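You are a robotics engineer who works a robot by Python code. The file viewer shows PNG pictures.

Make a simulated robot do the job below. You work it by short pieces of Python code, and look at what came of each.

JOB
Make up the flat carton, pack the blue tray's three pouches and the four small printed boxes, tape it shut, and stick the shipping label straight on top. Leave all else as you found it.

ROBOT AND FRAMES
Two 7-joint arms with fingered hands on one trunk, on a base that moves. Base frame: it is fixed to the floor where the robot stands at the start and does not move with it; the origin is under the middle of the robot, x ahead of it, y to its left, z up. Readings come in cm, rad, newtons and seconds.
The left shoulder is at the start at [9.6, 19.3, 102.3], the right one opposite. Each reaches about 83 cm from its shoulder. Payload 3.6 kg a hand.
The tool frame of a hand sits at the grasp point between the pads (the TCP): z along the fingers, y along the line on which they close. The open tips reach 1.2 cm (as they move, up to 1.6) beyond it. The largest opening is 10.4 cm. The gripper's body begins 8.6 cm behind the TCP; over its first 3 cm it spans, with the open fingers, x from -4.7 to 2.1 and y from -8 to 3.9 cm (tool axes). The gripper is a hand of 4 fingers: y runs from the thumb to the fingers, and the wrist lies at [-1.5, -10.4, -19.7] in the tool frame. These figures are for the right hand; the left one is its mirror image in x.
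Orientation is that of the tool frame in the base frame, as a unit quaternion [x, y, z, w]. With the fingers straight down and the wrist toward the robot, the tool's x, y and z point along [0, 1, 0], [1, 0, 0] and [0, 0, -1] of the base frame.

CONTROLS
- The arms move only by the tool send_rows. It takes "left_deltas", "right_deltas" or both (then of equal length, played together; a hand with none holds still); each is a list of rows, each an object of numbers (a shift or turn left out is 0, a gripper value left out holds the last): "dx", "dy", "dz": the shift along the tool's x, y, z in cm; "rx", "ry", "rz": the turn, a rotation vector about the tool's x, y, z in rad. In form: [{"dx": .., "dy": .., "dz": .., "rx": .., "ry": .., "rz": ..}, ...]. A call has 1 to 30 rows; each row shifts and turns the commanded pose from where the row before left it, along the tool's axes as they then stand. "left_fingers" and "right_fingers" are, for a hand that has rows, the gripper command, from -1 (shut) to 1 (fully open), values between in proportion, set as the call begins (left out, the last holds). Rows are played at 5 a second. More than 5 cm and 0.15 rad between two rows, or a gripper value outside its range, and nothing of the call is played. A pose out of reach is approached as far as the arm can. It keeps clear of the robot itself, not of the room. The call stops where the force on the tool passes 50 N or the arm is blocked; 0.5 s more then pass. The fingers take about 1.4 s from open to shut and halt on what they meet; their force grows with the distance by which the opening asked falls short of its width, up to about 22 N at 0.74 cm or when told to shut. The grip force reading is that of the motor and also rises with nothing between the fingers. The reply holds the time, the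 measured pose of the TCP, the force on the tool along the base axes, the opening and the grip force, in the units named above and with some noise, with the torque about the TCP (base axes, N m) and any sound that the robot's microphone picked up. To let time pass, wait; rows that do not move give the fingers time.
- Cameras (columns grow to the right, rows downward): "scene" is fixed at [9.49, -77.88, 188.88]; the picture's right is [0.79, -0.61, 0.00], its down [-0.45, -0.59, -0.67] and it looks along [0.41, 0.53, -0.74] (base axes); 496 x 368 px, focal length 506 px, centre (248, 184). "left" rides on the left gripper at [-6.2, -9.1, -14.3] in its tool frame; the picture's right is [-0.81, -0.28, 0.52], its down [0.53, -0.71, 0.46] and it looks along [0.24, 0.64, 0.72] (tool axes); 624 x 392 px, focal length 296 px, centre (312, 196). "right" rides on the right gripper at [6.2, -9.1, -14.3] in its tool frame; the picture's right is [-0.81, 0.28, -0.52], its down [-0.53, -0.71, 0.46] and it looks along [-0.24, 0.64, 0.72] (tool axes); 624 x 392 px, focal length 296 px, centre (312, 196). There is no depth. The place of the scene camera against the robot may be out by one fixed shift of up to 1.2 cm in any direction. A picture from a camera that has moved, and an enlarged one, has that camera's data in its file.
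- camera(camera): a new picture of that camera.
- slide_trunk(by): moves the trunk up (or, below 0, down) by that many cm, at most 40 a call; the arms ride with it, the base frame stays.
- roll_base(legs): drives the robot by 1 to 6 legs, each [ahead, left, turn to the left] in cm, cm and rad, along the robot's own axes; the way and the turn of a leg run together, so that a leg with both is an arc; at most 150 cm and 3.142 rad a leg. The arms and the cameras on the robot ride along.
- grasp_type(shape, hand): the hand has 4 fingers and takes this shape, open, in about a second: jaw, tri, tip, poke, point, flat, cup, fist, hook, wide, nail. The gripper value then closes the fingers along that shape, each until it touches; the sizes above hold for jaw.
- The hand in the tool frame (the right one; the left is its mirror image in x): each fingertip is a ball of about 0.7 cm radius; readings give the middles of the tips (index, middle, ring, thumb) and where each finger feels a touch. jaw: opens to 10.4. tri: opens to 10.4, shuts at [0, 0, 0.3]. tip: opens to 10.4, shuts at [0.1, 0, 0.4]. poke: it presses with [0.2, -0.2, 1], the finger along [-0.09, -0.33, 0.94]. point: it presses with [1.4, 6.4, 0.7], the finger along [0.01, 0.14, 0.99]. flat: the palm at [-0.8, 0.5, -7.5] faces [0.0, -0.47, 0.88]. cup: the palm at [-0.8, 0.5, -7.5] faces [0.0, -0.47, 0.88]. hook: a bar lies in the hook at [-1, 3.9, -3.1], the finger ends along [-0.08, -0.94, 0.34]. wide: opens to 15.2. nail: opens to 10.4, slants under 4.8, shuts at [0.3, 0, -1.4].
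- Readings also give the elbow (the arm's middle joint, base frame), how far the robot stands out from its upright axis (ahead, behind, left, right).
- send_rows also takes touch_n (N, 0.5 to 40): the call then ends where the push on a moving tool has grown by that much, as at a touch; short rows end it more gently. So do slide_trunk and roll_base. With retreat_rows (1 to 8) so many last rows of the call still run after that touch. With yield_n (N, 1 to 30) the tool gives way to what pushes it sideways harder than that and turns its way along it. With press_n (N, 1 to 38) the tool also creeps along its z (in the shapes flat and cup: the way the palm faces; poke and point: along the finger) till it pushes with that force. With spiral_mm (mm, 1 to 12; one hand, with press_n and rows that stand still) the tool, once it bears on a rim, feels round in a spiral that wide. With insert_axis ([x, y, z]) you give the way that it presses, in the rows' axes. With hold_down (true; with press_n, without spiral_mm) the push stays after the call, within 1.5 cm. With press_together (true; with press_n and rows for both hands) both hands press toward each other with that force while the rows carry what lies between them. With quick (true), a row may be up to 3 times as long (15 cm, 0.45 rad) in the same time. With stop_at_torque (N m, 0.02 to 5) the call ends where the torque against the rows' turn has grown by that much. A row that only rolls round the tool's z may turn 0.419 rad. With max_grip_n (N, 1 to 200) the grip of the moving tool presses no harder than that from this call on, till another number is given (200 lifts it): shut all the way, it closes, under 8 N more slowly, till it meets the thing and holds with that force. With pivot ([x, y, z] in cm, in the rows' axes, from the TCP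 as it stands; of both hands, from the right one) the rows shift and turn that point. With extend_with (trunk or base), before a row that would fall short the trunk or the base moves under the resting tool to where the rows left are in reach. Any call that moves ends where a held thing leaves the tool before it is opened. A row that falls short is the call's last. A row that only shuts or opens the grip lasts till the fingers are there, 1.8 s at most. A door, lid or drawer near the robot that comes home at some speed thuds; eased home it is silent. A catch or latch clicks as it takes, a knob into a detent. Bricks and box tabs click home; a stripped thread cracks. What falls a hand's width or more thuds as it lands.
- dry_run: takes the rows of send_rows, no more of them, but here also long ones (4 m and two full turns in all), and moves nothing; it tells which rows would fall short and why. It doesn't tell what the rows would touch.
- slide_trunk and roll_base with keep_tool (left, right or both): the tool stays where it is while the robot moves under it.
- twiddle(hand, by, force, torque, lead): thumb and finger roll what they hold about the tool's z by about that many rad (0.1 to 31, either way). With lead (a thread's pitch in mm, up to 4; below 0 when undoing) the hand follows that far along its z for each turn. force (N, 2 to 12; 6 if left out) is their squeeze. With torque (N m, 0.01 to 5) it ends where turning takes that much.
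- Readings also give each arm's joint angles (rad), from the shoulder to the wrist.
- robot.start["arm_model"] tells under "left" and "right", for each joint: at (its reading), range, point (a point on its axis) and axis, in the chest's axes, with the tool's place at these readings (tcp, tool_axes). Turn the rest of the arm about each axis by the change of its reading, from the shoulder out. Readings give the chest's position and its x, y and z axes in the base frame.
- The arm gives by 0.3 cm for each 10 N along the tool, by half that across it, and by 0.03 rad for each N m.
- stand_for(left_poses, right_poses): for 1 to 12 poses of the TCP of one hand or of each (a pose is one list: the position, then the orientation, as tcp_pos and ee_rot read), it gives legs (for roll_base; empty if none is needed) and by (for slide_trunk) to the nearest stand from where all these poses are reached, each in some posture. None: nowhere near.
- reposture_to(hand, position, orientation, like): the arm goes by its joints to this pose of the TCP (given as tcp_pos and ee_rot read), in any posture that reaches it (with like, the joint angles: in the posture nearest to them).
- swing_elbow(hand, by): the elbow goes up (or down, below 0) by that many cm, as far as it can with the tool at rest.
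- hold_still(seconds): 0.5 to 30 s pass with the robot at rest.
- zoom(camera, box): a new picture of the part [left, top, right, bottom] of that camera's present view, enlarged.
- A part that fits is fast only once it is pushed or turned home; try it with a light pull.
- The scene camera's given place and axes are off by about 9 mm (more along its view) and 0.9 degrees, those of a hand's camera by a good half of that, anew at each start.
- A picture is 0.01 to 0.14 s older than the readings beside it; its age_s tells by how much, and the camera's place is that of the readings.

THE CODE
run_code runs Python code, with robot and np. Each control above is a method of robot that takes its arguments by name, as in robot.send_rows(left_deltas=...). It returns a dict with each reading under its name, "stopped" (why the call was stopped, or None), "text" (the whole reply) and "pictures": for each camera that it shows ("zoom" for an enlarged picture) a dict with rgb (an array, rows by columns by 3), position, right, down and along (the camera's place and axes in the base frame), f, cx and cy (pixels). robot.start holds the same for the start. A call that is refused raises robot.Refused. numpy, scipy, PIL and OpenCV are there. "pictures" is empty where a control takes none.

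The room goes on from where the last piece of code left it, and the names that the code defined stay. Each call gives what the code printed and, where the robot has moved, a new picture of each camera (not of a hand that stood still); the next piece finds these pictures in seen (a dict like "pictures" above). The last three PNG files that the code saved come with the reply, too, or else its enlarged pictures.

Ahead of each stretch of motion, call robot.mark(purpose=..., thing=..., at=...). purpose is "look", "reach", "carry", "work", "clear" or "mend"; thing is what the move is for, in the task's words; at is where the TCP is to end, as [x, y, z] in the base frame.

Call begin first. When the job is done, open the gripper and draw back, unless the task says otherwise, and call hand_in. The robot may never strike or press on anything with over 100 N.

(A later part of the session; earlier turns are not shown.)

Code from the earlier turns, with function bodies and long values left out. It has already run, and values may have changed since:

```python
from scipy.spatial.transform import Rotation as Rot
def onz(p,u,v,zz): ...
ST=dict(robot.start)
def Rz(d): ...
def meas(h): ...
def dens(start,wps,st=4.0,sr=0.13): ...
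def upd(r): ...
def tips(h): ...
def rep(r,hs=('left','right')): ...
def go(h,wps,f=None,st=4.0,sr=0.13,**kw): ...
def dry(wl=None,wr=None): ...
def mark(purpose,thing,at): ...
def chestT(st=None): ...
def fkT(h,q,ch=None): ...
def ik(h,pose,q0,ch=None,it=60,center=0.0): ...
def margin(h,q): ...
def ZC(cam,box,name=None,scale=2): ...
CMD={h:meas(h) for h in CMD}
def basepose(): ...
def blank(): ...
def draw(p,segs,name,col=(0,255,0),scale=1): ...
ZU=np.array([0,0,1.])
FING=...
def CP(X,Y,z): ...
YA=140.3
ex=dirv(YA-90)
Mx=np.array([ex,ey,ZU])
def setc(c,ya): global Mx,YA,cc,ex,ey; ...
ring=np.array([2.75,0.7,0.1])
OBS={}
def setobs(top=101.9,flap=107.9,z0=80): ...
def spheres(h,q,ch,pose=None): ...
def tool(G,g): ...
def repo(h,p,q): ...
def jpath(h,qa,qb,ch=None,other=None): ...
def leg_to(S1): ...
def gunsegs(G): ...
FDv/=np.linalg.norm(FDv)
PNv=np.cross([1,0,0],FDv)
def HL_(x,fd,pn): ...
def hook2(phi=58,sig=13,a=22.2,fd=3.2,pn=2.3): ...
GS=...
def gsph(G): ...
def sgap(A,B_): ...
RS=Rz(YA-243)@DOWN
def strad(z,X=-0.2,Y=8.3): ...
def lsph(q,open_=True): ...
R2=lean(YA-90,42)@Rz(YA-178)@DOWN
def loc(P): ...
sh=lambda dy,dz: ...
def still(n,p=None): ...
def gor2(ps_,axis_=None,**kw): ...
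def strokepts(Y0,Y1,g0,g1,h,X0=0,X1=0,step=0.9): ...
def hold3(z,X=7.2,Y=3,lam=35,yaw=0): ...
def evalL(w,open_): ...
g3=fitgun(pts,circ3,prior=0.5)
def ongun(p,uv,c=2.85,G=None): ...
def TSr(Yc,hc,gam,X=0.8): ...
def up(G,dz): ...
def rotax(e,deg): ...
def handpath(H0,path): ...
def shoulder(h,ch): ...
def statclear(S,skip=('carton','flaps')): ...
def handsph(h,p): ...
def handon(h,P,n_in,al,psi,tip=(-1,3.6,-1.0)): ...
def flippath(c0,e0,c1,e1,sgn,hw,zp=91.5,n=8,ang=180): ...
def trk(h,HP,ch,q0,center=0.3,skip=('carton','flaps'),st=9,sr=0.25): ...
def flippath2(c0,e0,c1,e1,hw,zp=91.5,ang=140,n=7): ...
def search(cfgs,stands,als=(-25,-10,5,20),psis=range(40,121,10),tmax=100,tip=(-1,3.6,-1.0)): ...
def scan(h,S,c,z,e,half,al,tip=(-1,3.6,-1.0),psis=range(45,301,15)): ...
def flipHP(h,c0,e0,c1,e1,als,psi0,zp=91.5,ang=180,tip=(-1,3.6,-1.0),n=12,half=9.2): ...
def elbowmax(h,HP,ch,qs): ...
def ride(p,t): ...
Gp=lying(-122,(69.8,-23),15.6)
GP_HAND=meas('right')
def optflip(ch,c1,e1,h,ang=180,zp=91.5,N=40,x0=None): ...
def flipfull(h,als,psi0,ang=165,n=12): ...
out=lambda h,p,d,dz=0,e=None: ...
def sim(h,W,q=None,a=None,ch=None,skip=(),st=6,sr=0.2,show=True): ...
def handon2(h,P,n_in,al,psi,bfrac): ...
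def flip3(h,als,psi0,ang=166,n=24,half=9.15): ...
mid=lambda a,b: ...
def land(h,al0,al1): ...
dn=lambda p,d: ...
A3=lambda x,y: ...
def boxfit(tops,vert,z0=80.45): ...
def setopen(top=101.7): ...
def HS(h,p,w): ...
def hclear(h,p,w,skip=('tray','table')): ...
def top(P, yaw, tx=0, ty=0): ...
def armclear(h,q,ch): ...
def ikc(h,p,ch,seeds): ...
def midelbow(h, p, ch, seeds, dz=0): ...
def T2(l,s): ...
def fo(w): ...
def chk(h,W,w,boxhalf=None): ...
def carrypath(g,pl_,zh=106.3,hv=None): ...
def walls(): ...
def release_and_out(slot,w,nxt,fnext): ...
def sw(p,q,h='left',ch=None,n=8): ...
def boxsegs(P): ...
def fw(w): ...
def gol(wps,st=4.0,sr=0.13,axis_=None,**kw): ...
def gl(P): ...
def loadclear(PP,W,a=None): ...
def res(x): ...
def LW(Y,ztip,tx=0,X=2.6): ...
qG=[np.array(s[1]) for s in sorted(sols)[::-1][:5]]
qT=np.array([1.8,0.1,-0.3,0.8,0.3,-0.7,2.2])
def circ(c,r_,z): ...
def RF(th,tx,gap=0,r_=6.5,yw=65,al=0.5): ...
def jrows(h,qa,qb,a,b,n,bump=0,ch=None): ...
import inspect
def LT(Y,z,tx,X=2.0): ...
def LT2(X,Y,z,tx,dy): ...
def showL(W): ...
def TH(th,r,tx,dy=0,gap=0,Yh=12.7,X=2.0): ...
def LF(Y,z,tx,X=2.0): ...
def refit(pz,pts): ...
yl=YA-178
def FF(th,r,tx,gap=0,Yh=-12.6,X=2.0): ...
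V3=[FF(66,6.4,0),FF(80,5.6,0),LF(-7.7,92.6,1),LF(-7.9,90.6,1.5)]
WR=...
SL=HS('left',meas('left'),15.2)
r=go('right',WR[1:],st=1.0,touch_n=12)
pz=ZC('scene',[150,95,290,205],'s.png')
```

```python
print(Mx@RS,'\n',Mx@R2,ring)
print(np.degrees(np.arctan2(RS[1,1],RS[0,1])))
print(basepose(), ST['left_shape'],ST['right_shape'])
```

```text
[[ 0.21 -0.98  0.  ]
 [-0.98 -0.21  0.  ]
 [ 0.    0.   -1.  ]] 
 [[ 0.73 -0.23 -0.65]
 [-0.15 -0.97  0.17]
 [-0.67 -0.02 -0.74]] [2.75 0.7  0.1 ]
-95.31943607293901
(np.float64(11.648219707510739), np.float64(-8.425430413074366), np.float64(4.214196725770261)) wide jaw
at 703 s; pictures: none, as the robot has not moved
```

```python
RS=top((0,0,0),YA+90+12-360,0,0)[1];print(Mx@RS)
wS=6.0;TB=np.array([0,-(wS/2+0.8),0.25])
def LS(X,z,tx=0,Y=9.1,dy=0):
    R_=top((0,0,0),YA+102+dy,tx,0)[1];return (CP(X,Y,z)-R_@TB,R_)
def LSF(th,r,tx,gap=0,Y=9.1):
    t=np.radians(th);return LS(9.15-r*np.sin(t)+(0.95+gap)*np.cos(t),92.65+r*np.cos(t)+(0.95+gap)*np.sin(t),tx,Y)
c0=CMD['left']
L1=[(c0[0]+[0,0,5]+0.6*ex,c0[1])]
L2=[(CP(3.4,2.0,102.0),top((0,0,0),yl-10,0,0)[1]),(CP(5.0,5,103.8),top((0,0,0),yl-42,0,0)[1]),LS(10.2,103.6,-6,8.6,8),LS(11.3,102.3,-10)]
L3=[LSF(0,7.8,-12,0.9),LSF(8,7.8,-12),LSF(20,7.7,-12),LSF(32,7.5,-12),LSF(45,7.2,-11),LSF(60,6.7,-8),LSF(74,6.1,-4),LSF(84,5.7,-1)]
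SR_=HS('right',meas('right'),0)
a=CMD['left']
for w in L1+L2+L3:
    g=min(sgap(HS('left',p,wS if w is not L1[0] else 15.2),SR_) for p in dens(a,[w],2,0.1));a=w
    print(loc(w[0]),'thumb',loc(w[0]+w[1]@TB),'ring',loc(w[0]+w[1]@np.array([2.8,3.8,0])),'gap',g)
dry(L1+L2+L3);sim('left',L1+L2+L3,skip=('wR','wN','wF'));blank()
```

```text
[[ 0.21 -0.98  0.  ]
 [-0.98 -0.21  0.  ]
 [ 0.    0.   -1.  ]]
[ 2.88  0.3  96.56] thumb [ 2.74  4.09 96.31] ring [ 5.81 -3.4  96.56] gap 3.3
[  3.4   2.  102. ] thumb [  3.92   5.76 101.75] ring [  5.65  -2.15 102.  ] gap 3.6
[  5.    5.  103.8] thumb [  7.44   7.92 103.55] ring [  4.71   0.29 103.8 ] gap 4.2
[  6.67   7.32 104.25] thumb [ 10.2   8.6 103.6] ring [  4.08   3.39 104.64] gap 5.0
[  7.68   8.33 103.21] thumb [ 11.3   9.1 102.3] ring [  4.6    4.81 103.87] gap 7.3
[  7.42   8.34 101.48] thumb [ 11.     9.1  100.45] ring [  4.36   4.83 102.27] gap 7.2
[  5.42   8.34 101.54] thumb [  9.01   9.1  100.51] ring [  2.37   4.83 102.33] gap 5.5
[  3.82   8.34 101.25] thumb [  7.41   9.1  100.21] ring [  0.77   4.83 102.04] gap 4.2
[  2.4    8.34 100.55] thumb [ 5.98  9.1  99.51] ring [ -0.66   4.83 101.34] gap 3.2
[ 1.13  8.33 99.38] thumb [ 4.73  9.1  98.41] ring [ -1.94   4.82 100.11] gap 2.5
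[ 0.18  8.32 97.6 ] thumb [ 3.82  9.1  96.82] ring [-2.92  4.8  98.13] gap 1.8
[-0.14  8.32 95.76] thumb [ 3.55  9.1  95.24] ring [-3.27  4.79 96.02] gap 1.9
[-0.13  8.31 94.51] thumb [ 3.58  9.1  94.19] ring [-3.27  4.78 94.57] gap 1.8
every row is in reach
left fingertips at the last pose, as now bent (base frame): [[48.7, 1.2, 95.8], [50.4, 0.7, 95.7], [52.0, 0.2, 96.1], [53.8, 17.2, 95.8]]
  l [ 1.9  1.3 -1.4  2.2  1.2 -1.1  0.6] e0.00 m0.33 (3.7, 'wL', 12) elb [ 26.  41. 116.] 41
  l [ 1.9  1.3 -1.3  2.1  1.5 -1.1  0.3] e0.00 m0.37 (7.8, 'wL', 12) elb [ 24.  41. 117.] 42
  l [ 1.8  1.4 -1.1  1.9  1.9 -1.3 -0.5] e0.00 m0.43 (8.1, 'wL', 12) elb [ 24.  42. 116.] 42
  l [ 1.7  1.3 -0.9  1.7  2.2 -1.6 -1.1] e0.00 m0.43 (8.9, 'wL', 12) elb [ 26.  41. 114.] 42
  l [ 1.7  1.3 -0.9  1.6  2.3 -1.7 -1.3] e0.00 m0.33 (7.9, 'wL', 12) elb [ 26.  41. 114.] 41
  l [ 1.6  1.3 -0.9  1.6  2.3 -1.6 -1.4] e0.00 m0.36 (6.1, 'wL', 12) elb [ 26.  41. 113.] 41
  l [ 1.6  1.3 -0.9  1.7  2.3 -1.6 -1.3] e0.00 m0.41 (6.0, 'wL', 12) elb [ 26.  41. 113.] 41
  l [ 1.5  1.3 -0.9  1.7  2.3 -1.6 -1.3] e0.00 m0.45 (5.8, 'wL', 12) elb [ 25.  41. 113.] 41
  l [ 1.5  1.3 -0.8  1.8  2.3 -1.5 -1.3] e0.00 m0.49 (5.5, 'wL', 12) elb [ 25.  41. 112.] 41
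  l [ 1.4  1.3 -0.8  1.8  2.2 -1.5 -1.2] e0.00 m0.53 (5.1, 'wL', 12) elb [ 25.  41. 112.] 41
  l [ 1.4  1.3 -0.8  1.9  2.1 -1.4 -1.2] e0.00 m0.56 (4.7, 'wL', 12) elb [ 25.  41. 111.] 41
  l [ 1.4  1.2 -0.8  1.9  2.1 -1.4 -1.2] e0.00 m0.59 (4.1, 'wL', 11) elb [ 26.  41. 111.] 41
  l [ 1.4  1.2 -0.9  1.9  2.  -1.4 -1.1] e0.00 m0.57 (3.4, 'wL', 11) elb [ 26.  40. 111.] 41
at 703 s; pictures: scene, x.png
```

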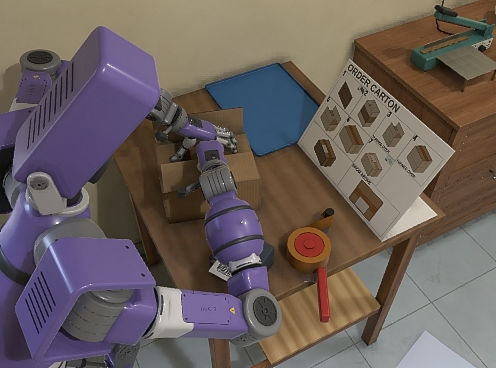

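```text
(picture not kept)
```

```python
mark('reach','left long top flap of the carton',L3[0][0])
r=go('left',L1+L2,f=fw(wS),st=3.0,sr=0.13)
print(ST['left_fingertips'],[loc(t) for t in tips('left')]);rep(r,['right'])
pz=ZC('scene',[150,95,290,205],'s.png')
```

```text
t 706.4 stopped: None
  left p [ 51.58  24.92 103.04] err [ 0.06  0.05 -0.17] 0.6deg F [0.36 0.87 0.4 ] M [ 0.01  0.02 -0.01] gap 6.04 grip 0.0 
      q [ 1.96  1.3  -1.35  1.58  2.36 -1.58 -1.42] elbow [ 25.72  41.45 116.93]
  > left joints allow a turn about the tool's z of: [1.745, -4.014]
  > stops so far: 1
[[-0.64, 3.66, 0.43], [1.08, 3.65, 0.34], [2.68, 3.74, 0.04], [-0.08, -3.78, 0.31]] [array([  4.01,   8.14, 103.24]), array([  4.4 ,   6.47, 103.35]), array([  4.7 ,   4.9 , 103.68]), array([ 11.32,   9.13, 102.08])]
t 706.4 stopped: None
  right p [55.87 11.85 94.62] err [0.11 0.09 0.35] 0.5deg F [0.08 1.33 4.3 ] M [ 0.02  0.   -0.01] gap 0.0 grip 9.7 
      q [ 1.36  0.33 -1.13  1.92  0.76 -0.79  0.23] elbow [ 44.21 -33.2   98.85]
  > left joints allow a turn about the tool's z of: [1.745, -4.014]
  > stops so far: 1
at 706 s; pictures: scene, left, s.png
```

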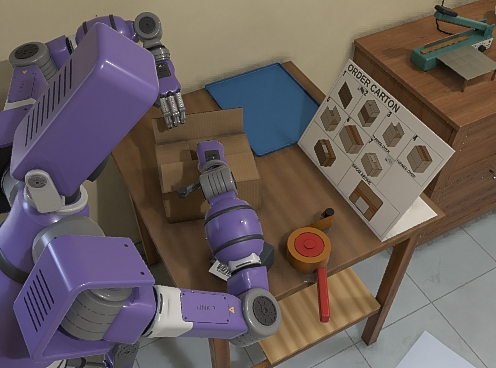

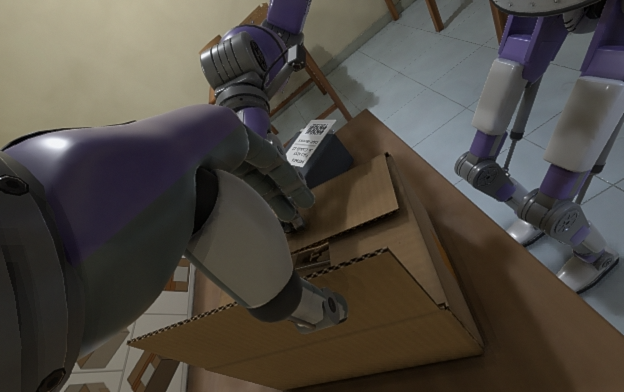

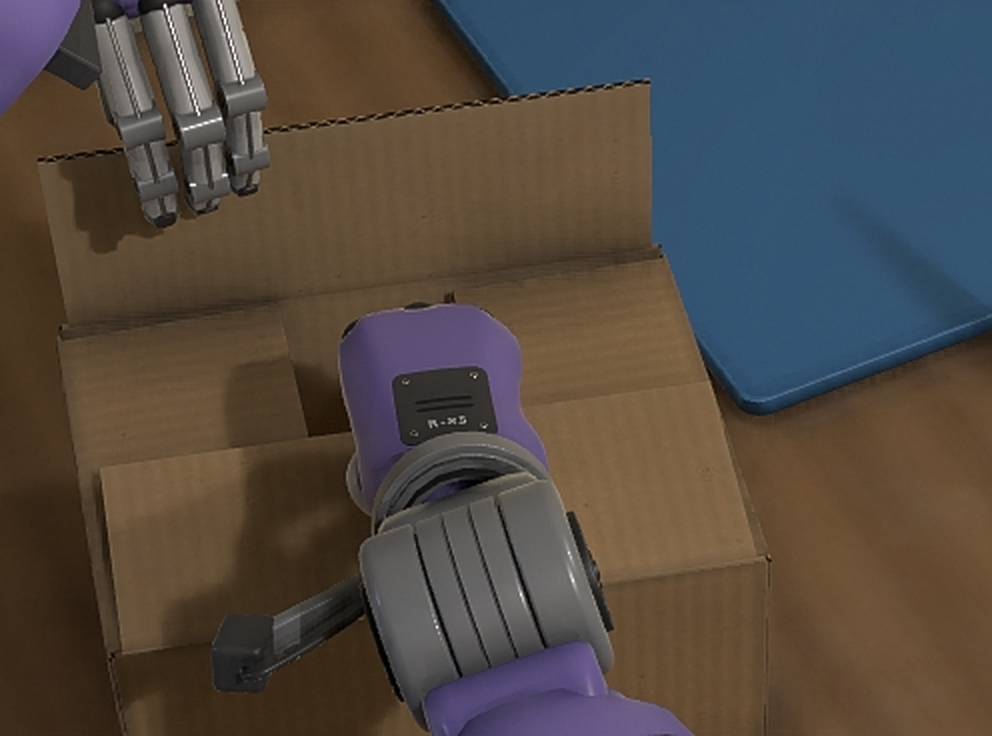

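```python
mark('work','left long top flap of the carton',L3[-1][0])
r=go('right',[(CMD['right'][0]-[0,0,0.35],CMD['right'][1])])
r=go('left',L3,st=1.0,touch_n=14)
rep(r,['right'])
pz=ZC('scene',[150,95,290,205],'s.png')
```

```text
t 707.0 stopped: None
  right p [55.9  11.9  94.19] err [0.15 0.14 0.27] 0.4deg F [-1.13  0.11  4.7 ] M [ 0.05  0.02 -0.01] gap 0.0 grip 9.8 
      q [ 1.35  0.33 -1.13  1.92  0.76 -0.78  0.23] elbow [ 44.2  -33.14  98.52]
  > right joints allow a turn about the tool's z of: [1.745, -3.316]
  > stops so far: 1
t 712.9 stopped: None
  left p [49.27 17.38 94.56] err [ 0.11 -0.04  0.05] 0.9deg F [-0.24 -2.17  6.2 ] M [ 0.24 -0.02 -0.03] gap 5.87 grip 0.1 
      q [ 1.91  1.3  -1.49  1.95  2.12 -1.24 -1.22] elbow [ 25.89  41.15 115.58]
  > left_touch: [-, -, -, [-0.34, -4.06, 1.13]]
  > left joints allow a turn about the tool's z of: [2.443, -1.396]
  > stops so far: 1
t 712.9 stopped: None
  right p [55.83 11.75 94.18] err [ 0.08 -0.02  0.26] 0.4deg F [-0.56 -0.3   3.7 ] M [-0.01  0.02 -0.01] gap 0.0 grip 9.9 
      q [ 1.36  0.33 -1.13  1.92  0.76 -0.8   0.23] elbow [ 44.42 -32.87  98.44]
  > left_touch: [-, -, -, [-0.34, -4.06, 1.13]]
  > left joints allow a turn about the tool's z of: [2.443, -1.396]
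  > stops so far: 1
at 713 s; pictures: scene, right, left, s.png
```

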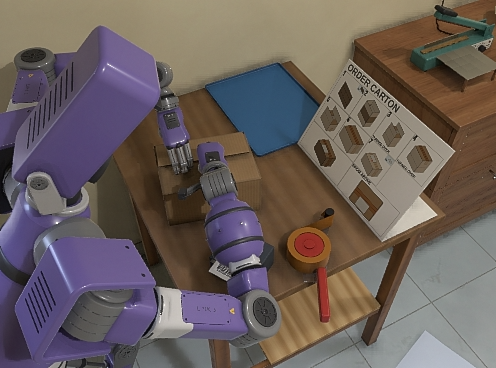

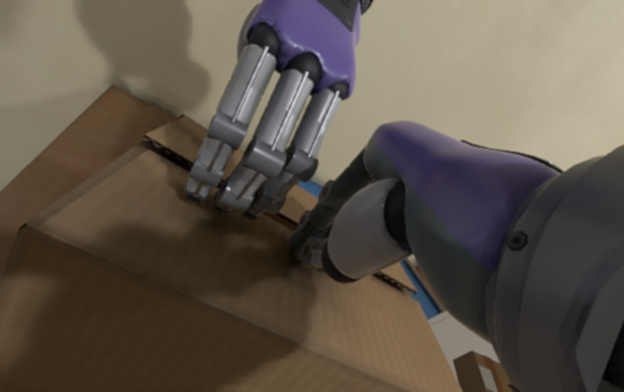

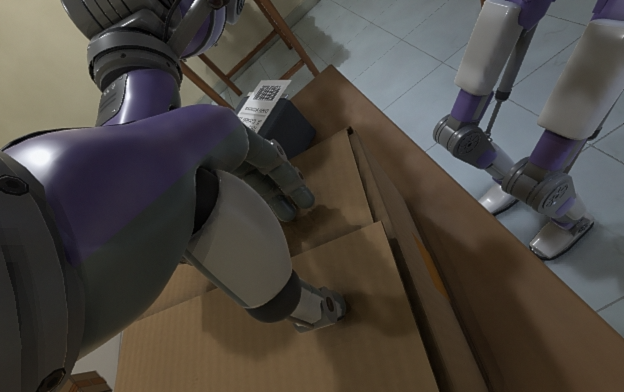

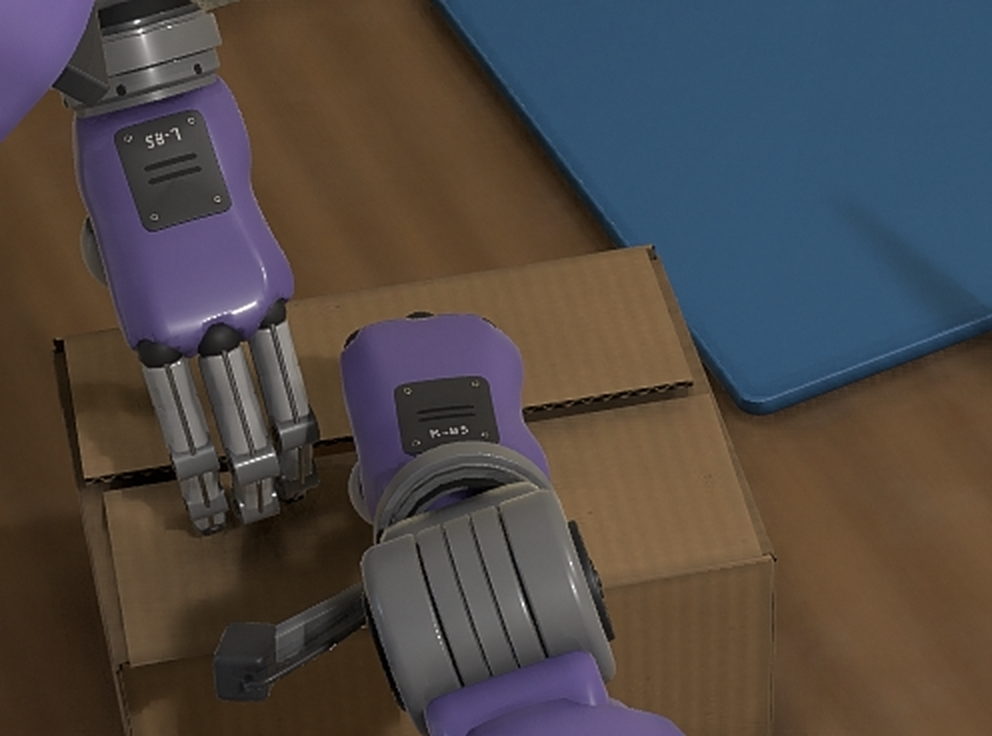

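```python
mark('work','top flaps of the carton',strad(93.9)[0])
w=(CP(-0.2,8.3,94.0),RS)
r=gol([w]+[w]*7,axis_=(0,0,-1),press_n=16,hold_down=True)
print([loc(t) for t in tips('left')])
np.set_printoptions(linewidth=200)
for n in ['g0','g1','g2','g3','g4','Gp','GP_HAND','GH']:
    if n in globals():
        v=globals()[n]
        try: print(n,np.round(v[0],2),np.degrees(Rot.from_matrix(v[1]).as_euler('ZXY')).round(1))
        except Exception as e: print(n,type(v))
print(np.round(qG,2),np.round(qT,2))
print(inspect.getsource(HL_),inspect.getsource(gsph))
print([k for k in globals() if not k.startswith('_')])
```

```text
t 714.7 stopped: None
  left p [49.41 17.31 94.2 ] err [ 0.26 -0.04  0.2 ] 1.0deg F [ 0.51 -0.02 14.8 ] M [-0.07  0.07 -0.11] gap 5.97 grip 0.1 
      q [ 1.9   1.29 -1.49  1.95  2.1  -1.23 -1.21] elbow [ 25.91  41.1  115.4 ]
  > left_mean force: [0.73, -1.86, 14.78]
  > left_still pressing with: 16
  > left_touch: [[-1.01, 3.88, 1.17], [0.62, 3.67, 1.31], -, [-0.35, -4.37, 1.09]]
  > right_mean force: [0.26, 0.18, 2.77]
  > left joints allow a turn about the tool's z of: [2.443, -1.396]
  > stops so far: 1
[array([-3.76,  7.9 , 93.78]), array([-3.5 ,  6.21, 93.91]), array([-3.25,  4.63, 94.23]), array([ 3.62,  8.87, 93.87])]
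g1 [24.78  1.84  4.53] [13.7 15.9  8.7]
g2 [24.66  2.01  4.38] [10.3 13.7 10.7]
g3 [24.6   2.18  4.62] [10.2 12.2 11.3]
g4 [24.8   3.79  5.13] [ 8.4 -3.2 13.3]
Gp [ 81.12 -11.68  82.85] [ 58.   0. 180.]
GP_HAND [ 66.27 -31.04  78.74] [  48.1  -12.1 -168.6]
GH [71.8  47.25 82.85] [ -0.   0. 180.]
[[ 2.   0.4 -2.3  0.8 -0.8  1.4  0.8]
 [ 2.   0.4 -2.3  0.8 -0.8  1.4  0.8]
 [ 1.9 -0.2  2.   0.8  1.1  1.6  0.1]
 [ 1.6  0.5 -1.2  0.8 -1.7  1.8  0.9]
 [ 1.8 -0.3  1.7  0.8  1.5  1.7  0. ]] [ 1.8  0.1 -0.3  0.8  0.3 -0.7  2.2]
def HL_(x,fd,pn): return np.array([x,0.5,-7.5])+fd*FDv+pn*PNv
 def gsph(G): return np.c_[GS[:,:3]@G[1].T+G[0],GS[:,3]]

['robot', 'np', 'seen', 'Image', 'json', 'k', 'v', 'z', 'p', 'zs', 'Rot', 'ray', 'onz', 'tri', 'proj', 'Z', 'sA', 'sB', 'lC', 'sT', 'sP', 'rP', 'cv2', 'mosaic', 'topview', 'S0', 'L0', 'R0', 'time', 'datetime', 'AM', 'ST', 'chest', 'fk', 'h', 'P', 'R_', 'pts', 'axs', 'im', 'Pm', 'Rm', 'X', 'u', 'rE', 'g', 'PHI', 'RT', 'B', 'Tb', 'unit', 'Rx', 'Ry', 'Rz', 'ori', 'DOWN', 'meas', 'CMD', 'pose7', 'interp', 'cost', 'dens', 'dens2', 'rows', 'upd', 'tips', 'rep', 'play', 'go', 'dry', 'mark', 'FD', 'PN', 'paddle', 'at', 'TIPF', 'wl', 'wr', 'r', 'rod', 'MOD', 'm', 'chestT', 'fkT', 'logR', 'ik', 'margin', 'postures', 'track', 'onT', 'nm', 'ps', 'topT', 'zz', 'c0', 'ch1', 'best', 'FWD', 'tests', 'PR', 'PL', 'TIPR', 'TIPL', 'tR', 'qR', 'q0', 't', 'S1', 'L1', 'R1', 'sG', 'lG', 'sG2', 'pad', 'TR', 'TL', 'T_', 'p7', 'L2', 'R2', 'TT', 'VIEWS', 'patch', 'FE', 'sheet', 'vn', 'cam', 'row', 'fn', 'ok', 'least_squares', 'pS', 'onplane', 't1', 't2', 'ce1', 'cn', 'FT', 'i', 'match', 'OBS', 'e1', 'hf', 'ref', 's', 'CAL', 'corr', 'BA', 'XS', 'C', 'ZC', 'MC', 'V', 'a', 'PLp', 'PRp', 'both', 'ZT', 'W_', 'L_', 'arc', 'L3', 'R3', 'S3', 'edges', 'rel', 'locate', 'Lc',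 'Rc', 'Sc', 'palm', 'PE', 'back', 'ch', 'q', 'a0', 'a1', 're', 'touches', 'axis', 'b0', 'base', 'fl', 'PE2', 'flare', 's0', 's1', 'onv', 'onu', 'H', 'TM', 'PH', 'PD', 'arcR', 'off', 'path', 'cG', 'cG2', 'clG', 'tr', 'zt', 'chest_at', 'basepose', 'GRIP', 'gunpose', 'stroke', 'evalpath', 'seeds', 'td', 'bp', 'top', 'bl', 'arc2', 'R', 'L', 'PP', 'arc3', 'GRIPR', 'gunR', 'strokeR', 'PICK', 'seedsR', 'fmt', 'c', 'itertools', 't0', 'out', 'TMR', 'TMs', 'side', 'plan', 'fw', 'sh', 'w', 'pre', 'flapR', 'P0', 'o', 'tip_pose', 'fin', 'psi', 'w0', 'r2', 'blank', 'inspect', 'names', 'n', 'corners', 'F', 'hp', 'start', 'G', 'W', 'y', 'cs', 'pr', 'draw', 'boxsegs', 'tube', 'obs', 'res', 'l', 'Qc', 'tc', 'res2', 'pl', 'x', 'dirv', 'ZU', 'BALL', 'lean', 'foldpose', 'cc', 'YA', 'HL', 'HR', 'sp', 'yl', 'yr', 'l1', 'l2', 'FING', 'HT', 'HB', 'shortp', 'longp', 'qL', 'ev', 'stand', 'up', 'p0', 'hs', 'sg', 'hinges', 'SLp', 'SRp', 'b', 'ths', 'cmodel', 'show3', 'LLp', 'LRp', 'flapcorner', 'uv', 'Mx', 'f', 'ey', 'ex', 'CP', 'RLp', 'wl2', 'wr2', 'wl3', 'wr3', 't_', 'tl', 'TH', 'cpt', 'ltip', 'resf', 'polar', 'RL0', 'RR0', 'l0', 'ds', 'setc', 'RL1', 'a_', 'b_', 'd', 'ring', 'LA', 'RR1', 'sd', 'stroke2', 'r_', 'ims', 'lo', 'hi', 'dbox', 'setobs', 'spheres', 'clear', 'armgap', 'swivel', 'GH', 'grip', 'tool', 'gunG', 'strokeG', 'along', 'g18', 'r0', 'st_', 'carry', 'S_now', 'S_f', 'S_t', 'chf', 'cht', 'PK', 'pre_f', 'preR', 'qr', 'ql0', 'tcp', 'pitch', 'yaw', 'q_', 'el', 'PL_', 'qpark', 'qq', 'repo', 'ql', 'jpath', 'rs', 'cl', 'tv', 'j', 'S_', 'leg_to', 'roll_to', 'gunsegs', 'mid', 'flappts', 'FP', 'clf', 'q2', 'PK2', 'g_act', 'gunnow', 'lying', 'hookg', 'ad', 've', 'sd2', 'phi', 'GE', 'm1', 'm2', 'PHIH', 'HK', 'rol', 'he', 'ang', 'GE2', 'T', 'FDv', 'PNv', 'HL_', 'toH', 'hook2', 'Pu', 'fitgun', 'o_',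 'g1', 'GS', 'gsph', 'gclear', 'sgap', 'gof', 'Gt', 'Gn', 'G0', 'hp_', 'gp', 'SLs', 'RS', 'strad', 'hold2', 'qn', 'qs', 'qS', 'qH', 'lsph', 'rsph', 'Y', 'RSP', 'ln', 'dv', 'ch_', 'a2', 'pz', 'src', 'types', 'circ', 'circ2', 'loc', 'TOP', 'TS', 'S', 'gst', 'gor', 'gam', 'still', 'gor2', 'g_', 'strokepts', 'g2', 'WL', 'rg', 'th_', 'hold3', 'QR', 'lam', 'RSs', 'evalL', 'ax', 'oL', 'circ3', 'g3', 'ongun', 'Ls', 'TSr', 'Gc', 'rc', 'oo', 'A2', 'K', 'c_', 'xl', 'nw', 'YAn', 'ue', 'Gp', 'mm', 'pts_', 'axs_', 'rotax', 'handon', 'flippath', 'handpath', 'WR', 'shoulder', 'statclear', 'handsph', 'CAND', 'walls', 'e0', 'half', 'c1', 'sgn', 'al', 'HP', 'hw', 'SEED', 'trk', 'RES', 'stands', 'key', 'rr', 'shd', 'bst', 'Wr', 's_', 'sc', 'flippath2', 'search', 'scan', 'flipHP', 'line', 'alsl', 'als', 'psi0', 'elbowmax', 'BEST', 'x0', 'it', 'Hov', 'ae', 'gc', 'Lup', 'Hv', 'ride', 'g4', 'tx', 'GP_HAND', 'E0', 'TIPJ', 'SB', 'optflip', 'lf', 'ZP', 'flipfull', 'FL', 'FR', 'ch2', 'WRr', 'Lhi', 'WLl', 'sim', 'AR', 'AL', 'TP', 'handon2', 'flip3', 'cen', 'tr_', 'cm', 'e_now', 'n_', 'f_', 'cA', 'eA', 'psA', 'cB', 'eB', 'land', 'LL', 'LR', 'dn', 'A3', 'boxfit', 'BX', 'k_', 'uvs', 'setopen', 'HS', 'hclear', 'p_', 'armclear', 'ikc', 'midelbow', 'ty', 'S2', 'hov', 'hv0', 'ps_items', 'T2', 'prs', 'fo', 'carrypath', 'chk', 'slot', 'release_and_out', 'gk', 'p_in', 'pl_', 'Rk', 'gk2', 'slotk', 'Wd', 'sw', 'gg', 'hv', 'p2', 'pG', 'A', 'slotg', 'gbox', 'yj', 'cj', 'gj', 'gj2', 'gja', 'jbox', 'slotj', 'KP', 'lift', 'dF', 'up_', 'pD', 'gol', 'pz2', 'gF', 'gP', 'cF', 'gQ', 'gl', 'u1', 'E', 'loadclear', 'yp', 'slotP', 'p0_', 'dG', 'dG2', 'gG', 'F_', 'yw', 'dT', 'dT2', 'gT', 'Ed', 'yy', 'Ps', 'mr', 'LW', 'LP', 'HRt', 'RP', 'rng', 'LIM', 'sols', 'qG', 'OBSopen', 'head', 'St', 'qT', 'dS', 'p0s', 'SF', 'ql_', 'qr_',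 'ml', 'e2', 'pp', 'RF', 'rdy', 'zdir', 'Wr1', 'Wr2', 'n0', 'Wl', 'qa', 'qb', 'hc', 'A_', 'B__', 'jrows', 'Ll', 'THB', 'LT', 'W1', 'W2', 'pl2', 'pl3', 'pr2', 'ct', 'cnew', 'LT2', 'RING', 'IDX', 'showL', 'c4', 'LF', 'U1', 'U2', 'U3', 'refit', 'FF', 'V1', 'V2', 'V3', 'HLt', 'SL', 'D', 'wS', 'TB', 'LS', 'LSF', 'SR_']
at 715 s; pictures: scene, left
```

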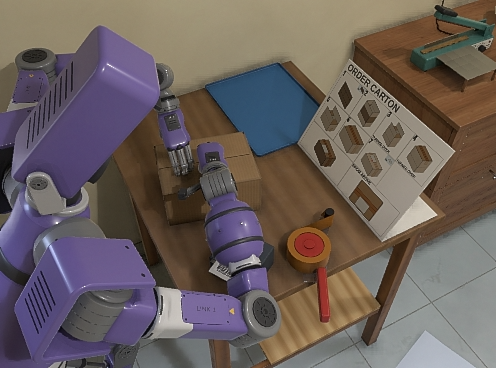

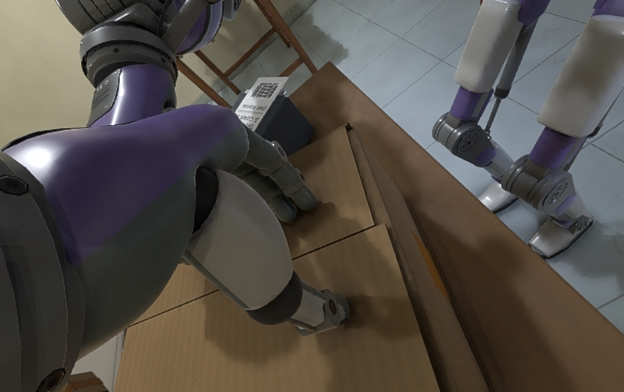

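```python
pg=ZC('scene',[265,195,365,335],'g0.png')
draw(pg,gunsegs(Gp),'g.png')
print(pg['rgb'].shape)
print(np.round(GS,1));print(FDv,PNv)
print('hook2',hook2()[0],np.degrees(Rot.from_matrix(hook2()[1]).as_euler('ZXY')))
gg_=(Gp[1].T@(GP_HAND[0]-Gp[0]),Gp[1].T@GP_HAND[1]);print(gg_[0],np.degrees(Rot.from_matrix(gg_[1]).as_euler('ZXY')))
```

```text
(736, 992, 3)
[[ 0.   0.  -1.4  1.4]
 [ 0.   0.   1.4  1.4]
 [ 4.   2.5  0.   2.9]
 [13.1  6.   0.   3.3]
 [11.8  8.2  0.   3.3]
 [ 9.2  8.2  0.   3.3]
 [ 7.9  6.   0.   3.3]
 [ 9.2  3.7  0.   3.3]
 [11.8  3.7  0.   3.3]
 [18.   3.6  0.   2. ]
 [22.   3.6  0.   2. ]
 [25.   3.6  0.   2. ]
 [28.   3.6  0.   2. ]]
[0.   0.88 0.47] [ 0.   -0.47  0.88]
hook2 [24.2  -0.61  0.2 ] [13. 58. -0.]
[24.29  2.33  4.11] [ 9.94 12.14 11.44]
at 715 s; pictures: g0.png, g.png
```

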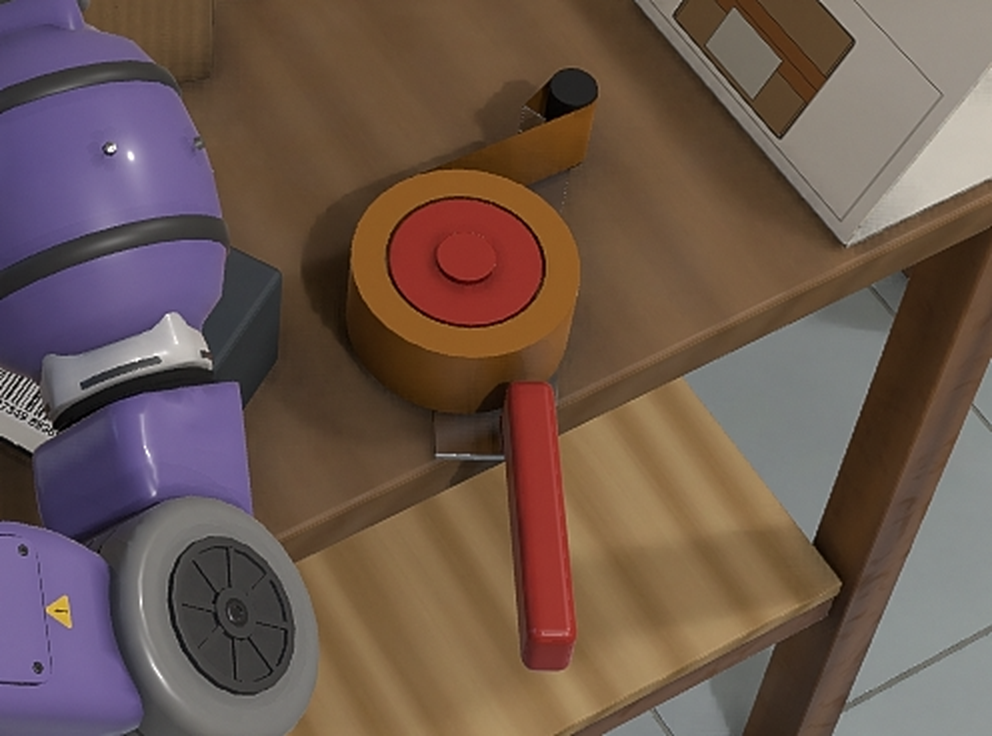

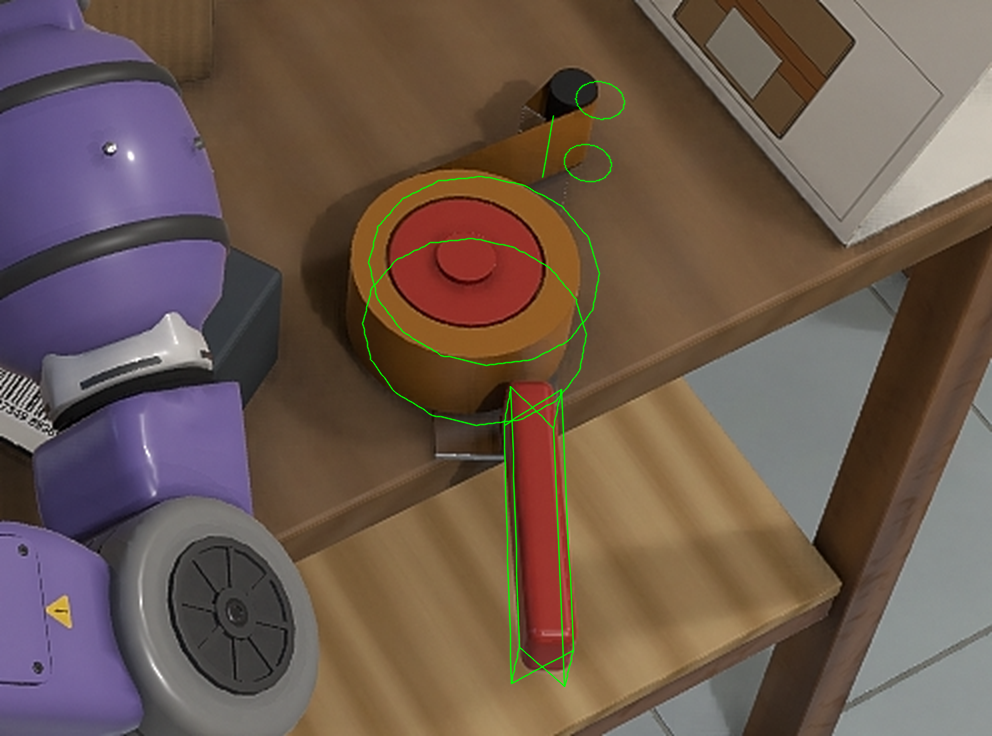

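```python
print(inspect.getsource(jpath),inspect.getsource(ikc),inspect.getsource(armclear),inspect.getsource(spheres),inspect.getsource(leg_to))
ro=onz(pg,574,88,85.4);rl=onz(pg,466,262,85.4);hs_=[onz(pg,*uv,84.5) for uv in[(511,384),(552,384),(530,634),(575,634)]]
for x in [ro,rl]+hs_: print(Gp[1].T@(x-Gp[0]))
src_=np.array([[0,0],[10.5,5.95],[16.4,3.6],[29.4,3.6]]);dst_=np.array([(Gp[1].T@(x-Gp[0]))[:2] for x in (ro,rl,(hs_[0]+hs_[1])/2,(hs_[2]+hs_[3])/2)])
sa,sb=src_-src_.mean(0),dst_-dst_.mean(0);an=np.arctan2((sa[:,0]*sb[:,1]-sa[:,1]*sb[:,0]).sum(),(sa*sb).sum());Rr=Rz(np.degrees(an));tt=np.r_[dst_.mean(0)-Rr[:2,:2]@src_.mean(0),0]
Gr=(Gp[0]+Gp[1]@tt,Gp[1]@Rr);print(np.degrees(an),tt,Gr[0]);PK=tool(Gr,g3);print(PK[0],GP_HAND[0])
```

```text
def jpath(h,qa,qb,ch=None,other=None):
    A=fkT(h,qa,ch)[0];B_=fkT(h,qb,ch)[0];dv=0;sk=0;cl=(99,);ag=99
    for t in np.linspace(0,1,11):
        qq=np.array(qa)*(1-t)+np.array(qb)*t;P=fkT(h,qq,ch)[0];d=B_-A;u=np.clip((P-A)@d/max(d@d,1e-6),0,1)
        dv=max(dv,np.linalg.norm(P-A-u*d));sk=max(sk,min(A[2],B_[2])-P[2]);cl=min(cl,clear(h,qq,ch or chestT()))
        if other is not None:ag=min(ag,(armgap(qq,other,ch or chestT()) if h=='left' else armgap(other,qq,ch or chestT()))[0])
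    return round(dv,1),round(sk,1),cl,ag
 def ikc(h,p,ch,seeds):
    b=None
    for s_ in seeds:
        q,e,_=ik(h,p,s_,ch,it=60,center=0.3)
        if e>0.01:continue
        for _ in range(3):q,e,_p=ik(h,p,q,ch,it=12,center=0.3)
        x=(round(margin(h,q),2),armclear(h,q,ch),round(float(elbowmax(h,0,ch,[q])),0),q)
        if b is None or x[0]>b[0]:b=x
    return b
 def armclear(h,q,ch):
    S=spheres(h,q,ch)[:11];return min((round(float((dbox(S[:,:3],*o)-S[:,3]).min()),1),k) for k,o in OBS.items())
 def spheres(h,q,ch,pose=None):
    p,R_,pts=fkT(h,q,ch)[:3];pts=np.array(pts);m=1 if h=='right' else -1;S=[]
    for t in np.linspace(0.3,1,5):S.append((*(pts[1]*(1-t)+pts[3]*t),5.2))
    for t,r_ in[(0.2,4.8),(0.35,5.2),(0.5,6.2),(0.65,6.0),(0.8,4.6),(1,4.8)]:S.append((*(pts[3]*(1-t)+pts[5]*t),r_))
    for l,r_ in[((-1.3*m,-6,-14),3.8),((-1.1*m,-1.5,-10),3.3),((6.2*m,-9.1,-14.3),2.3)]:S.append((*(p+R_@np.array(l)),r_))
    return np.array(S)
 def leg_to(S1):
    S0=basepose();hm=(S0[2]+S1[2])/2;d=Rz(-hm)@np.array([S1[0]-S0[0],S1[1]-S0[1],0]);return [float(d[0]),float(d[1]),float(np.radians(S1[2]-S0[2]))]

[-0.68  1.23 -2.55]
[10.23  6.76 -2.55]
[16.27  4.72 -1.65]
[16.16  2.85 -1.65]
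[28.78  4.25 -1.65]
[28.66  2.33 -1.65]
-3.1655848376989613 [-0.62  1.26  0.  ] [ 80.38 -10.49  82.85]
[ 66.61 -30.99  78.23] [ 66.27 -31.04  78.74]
at 715 s; pictures: none, as the robot has not moved
```

```python
setobs(93.0,None);OBS['gun']=((Gr[0]+Gr[1]@np.array([14,5.5,0]))[:2].tolist()+[83],-119,(16,6.2,2.6));OBS['tray']=((90.8,39.3,81),0,(15.2,19.8,1.0))
PK=(np.array([66.5,-31.0,78.65]),tool(Gr,g3)[1]);ga,gb=Gr[1][:,0],Gr[1][:,1]
PKs=[(PK[0]+5.2*ga+2.6*gb+12*ZU,PK[1]),(PK[0]+5.2*ga+2.6*gb+1*ZU,PK[1]),(PK[0]+3*ga+0.7*gb,PK[1]),PK]
ch=chestT();R0_=(CMD['right'][0]+5*ZU-4*ex,CMD['right'][1])
qa=sim('right',[R0_])
ql=np.array(ST['left_joint angles'])
for sd_ in [np.array([1.8,.5,-1.6,.8,-1.3,1.6,1.1]),np.array([1.8,.5,-1.6,.8,1.84,-1.6,-2.0])]:
    q=sd_
    for w in PKs[::-1]:
        q,e,pts_=ik('right',w,q,ch,it=60,center=0.0);print(q.round(2),'e%.3f m%.2f'%(e,margin('right',q)),pts_[3].round(0))
    print(jpath('right',qa,q,ch,ql))
    for t in np.linspace(0,1,9):
        qq=qa+(q-qa)*t;p=fkT('right',qq,ch);print('   ',p[0].round(0),hclear('right',p[:2],0,skip=()),sgap(HS('right',p[:2],0),lsph(ql)))
    if sd_[5]>0:qHov=q
```

```text
r [ 1.4  0.4 -1.1  2.1  0.8 -0.9  0.3] e0.00 m0.42 (8.5, 'carton', 12) elb [ 45. -36. 101.] 
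[ 1.77  0.51 -1.63  0.8  -1.32  1.62  1.1 ] e0.000 m0.39 [ 48. -38. 109.]
[ 1.76  0.64 -1.64  0.97 -1.32  1.59  1.14] e0.000 m0.42 [ 47. -42. 109.]
[ 1.77  0.77 -1.64  1.19 -1.33  1.57  1.23] e0.000 m0.43 [ 45. -45. 110.]
[ 1.96  0.85 -1.59  1.34 -1.25  1.76  1.35] e0.000 m0.25 [ 44. -47. 115.]
(np.float64(14.3), np.float64(0.3), (11.4, 'carton', 12), 10.8)
    [55.  8. 99.] (4.6, 'carton', 9) 2.8
    [ 61.   9. 103.] (8.8, 'carton', 9) 9.8
    [ 65.   8. 107.] (12.8, 'carton', 9) 13.3
    [ 65.   7. 109.] (14.3, 'label', 18) 14.4
    [ 64.   5. 107.] (12.6, 'label', 18) 14.3
    [ 62.   0. 102.] (8.2, 'carton', 9) 13.9
    [62. -8. 95.] (7.4, 'printer', 0) 19.4
    [ 62. -20.  91.] (4.0, 'printer', 6) 28.6
    [ 62. -34.  91.] (3.4, 'gun', 6) 39.6
[ 1.77  0.51 -1.63  0.8   1.82 -1.62 -2.04] e0.000 m0.39 [ 48. -38. 109.]
[ 1.76  0.64 -1.63  0.97  1.82 -1.59 -2.  ] e0.000 m0.41 [ 47. -42. 109.]
[ 1.77  0.77 -1.63  1.19  1.81 -1.57 -1.91] e0.000 m0.43 [ 45. -45. 110.]
[ 1.96  0.85 -1.58  1.34  1.89 -1.76 -1.79] e0.000 m0.25 [ 44. -47. 115.]
(np.float64(8.8), np.float64(4.1), (5.5, 'printer', 12), 10.8)
    [55.  8. 99.] (4.6, 'carton', 9) 2.8
    [57.  3. 94.] (0.5, 'carton', 0) 6.8
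    [60. -2. 90.] (2.8, 'carton', 7) 11.2
    [61. -8. 88.] (2.0, 'printer', 9) 16.2
    [ 63. -14.  87.] (-0.1, 'printer', 0) 21.3
    [ 63. -20.  87.] (-0.2, 'gun', 0) 26.3
    [ 63. -26.  87.] (0.3, 'gun', 6) 31.1
    [ 63. -30.  89.] (1.5, 'gun', 6) 35.5
    [ 62. -34.  91.] (3.4, 'gun', 6) 39.6
at 715 s; pictures: none, as the robot has not moved
```

```python
Hov=(PK[0]+5.2*ga+2.6*gb+13.5*ZU,PK[1]);qHov=ik('right',Hov,qHov,ch,it=60,center=0.0)[0]
mark('reach','tape gun',PK[0])
r=go('right',[(CMD['right'][0]+2.5*ZU-0.8*ex,CMD['right'][1]),R0_])
r=repo('right',Hov,qHov)
if not r['stopped']:
    r=upd(robot.grasp_type(shape='hook',hand='right'));rep(r)
    print(ST['right_fingertips'])
pg=ZC('scene',[265,195,365,335],'g0.png')
pr=ZC('right',[0,0,624,392]);draw(pr,gunsegs(Gr),'g.png')
pz=ZC('scene',[150,95,290,205],'s.png')
```

```text
t 715.9 stopped: None
  right p [54.73  7.79 98.95] err [ 0.19 -0.17  0.03] 0.3deg F [0.61 0.   0.4 ] M [-0.02  0.03  0.02] gap 0.0 grip 10.3 
      q [ 1.42  0.45 -1.07  2.09  0.85 -0.88  0.29] elbow [ 45.23 -36.63 100.7 ]
  > left_still pressing with: 16
  > left_touch: [[-0.99, 4.01, 1.2], [0.65, 3.7, 1.24], -, [-0.49, -4.32, 1.07]]
  > right joints allow a turn about the tool's z of: [1.571, -3.491]
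  > stops so far: 1
t 719.7 stopped: None
  right p [ 61.73 -34.39  92.13] err [ 0.01 -0.09 -0.02] 0.2deg F [ 0.46 -0.33  0.2 ] M [-0.02 -0.02  0.04] gap 0.0 grip 10.2 
      q [ 1.96  0.85 -1.54  1.34 -1.26  1.8   1.37] elbow [ 43.97 -46.88 114.8 ]
  > left_still pressing with: 16
  > left_touch: [[-0.9, 3.94, 1.19], [0.69, 3.52, 1.19], -, [-0.36, -4.27, 1.1]]
  > stops so far: 1
t 721.3 stopped: None
  left p [49.34 17.22 94.06] err [-0.08 -0.09 -0.14] 0.7deg F [-1.12  0.62 15.7 ] M [-0.1   0.05 -0.15] gap 6.0 grip 0.0 
      q [ 1.9   1.29 -1.49  1.95  2.1  -1.23 -1.22] elbow [ 25.95  41.29 115.53]
  right p [ 61.77 -34.34  92.08] err [ 0.06 -0.04 -0.07] 0.1deg F [ 0.17 -0.38  0.6 ] M [-0.02  0.03  0.  ] gap 3.99 grip 0.0 
      q [ 1.96  0.85 -1.54  1.34 -1.26  1.8   1.36] elbow [ 44.07 -47.21 114.76]
  > left_still pressing with: 16
  > left_touch: [[-0.95, 3.92, 1.25], [0.68, 3.69, 1.16], -, [-0.39, -4.33, 1.04]]
  > stops so far: 1
[[0.79, 3.45, -1.64], [-0.99, 3.78, -0.91], [-2.74, 3.35, -1.52], [4.89, 4.9, -4.19]]
at 721 s; pictures: scene, right, g0.png, g.png, s.png
```

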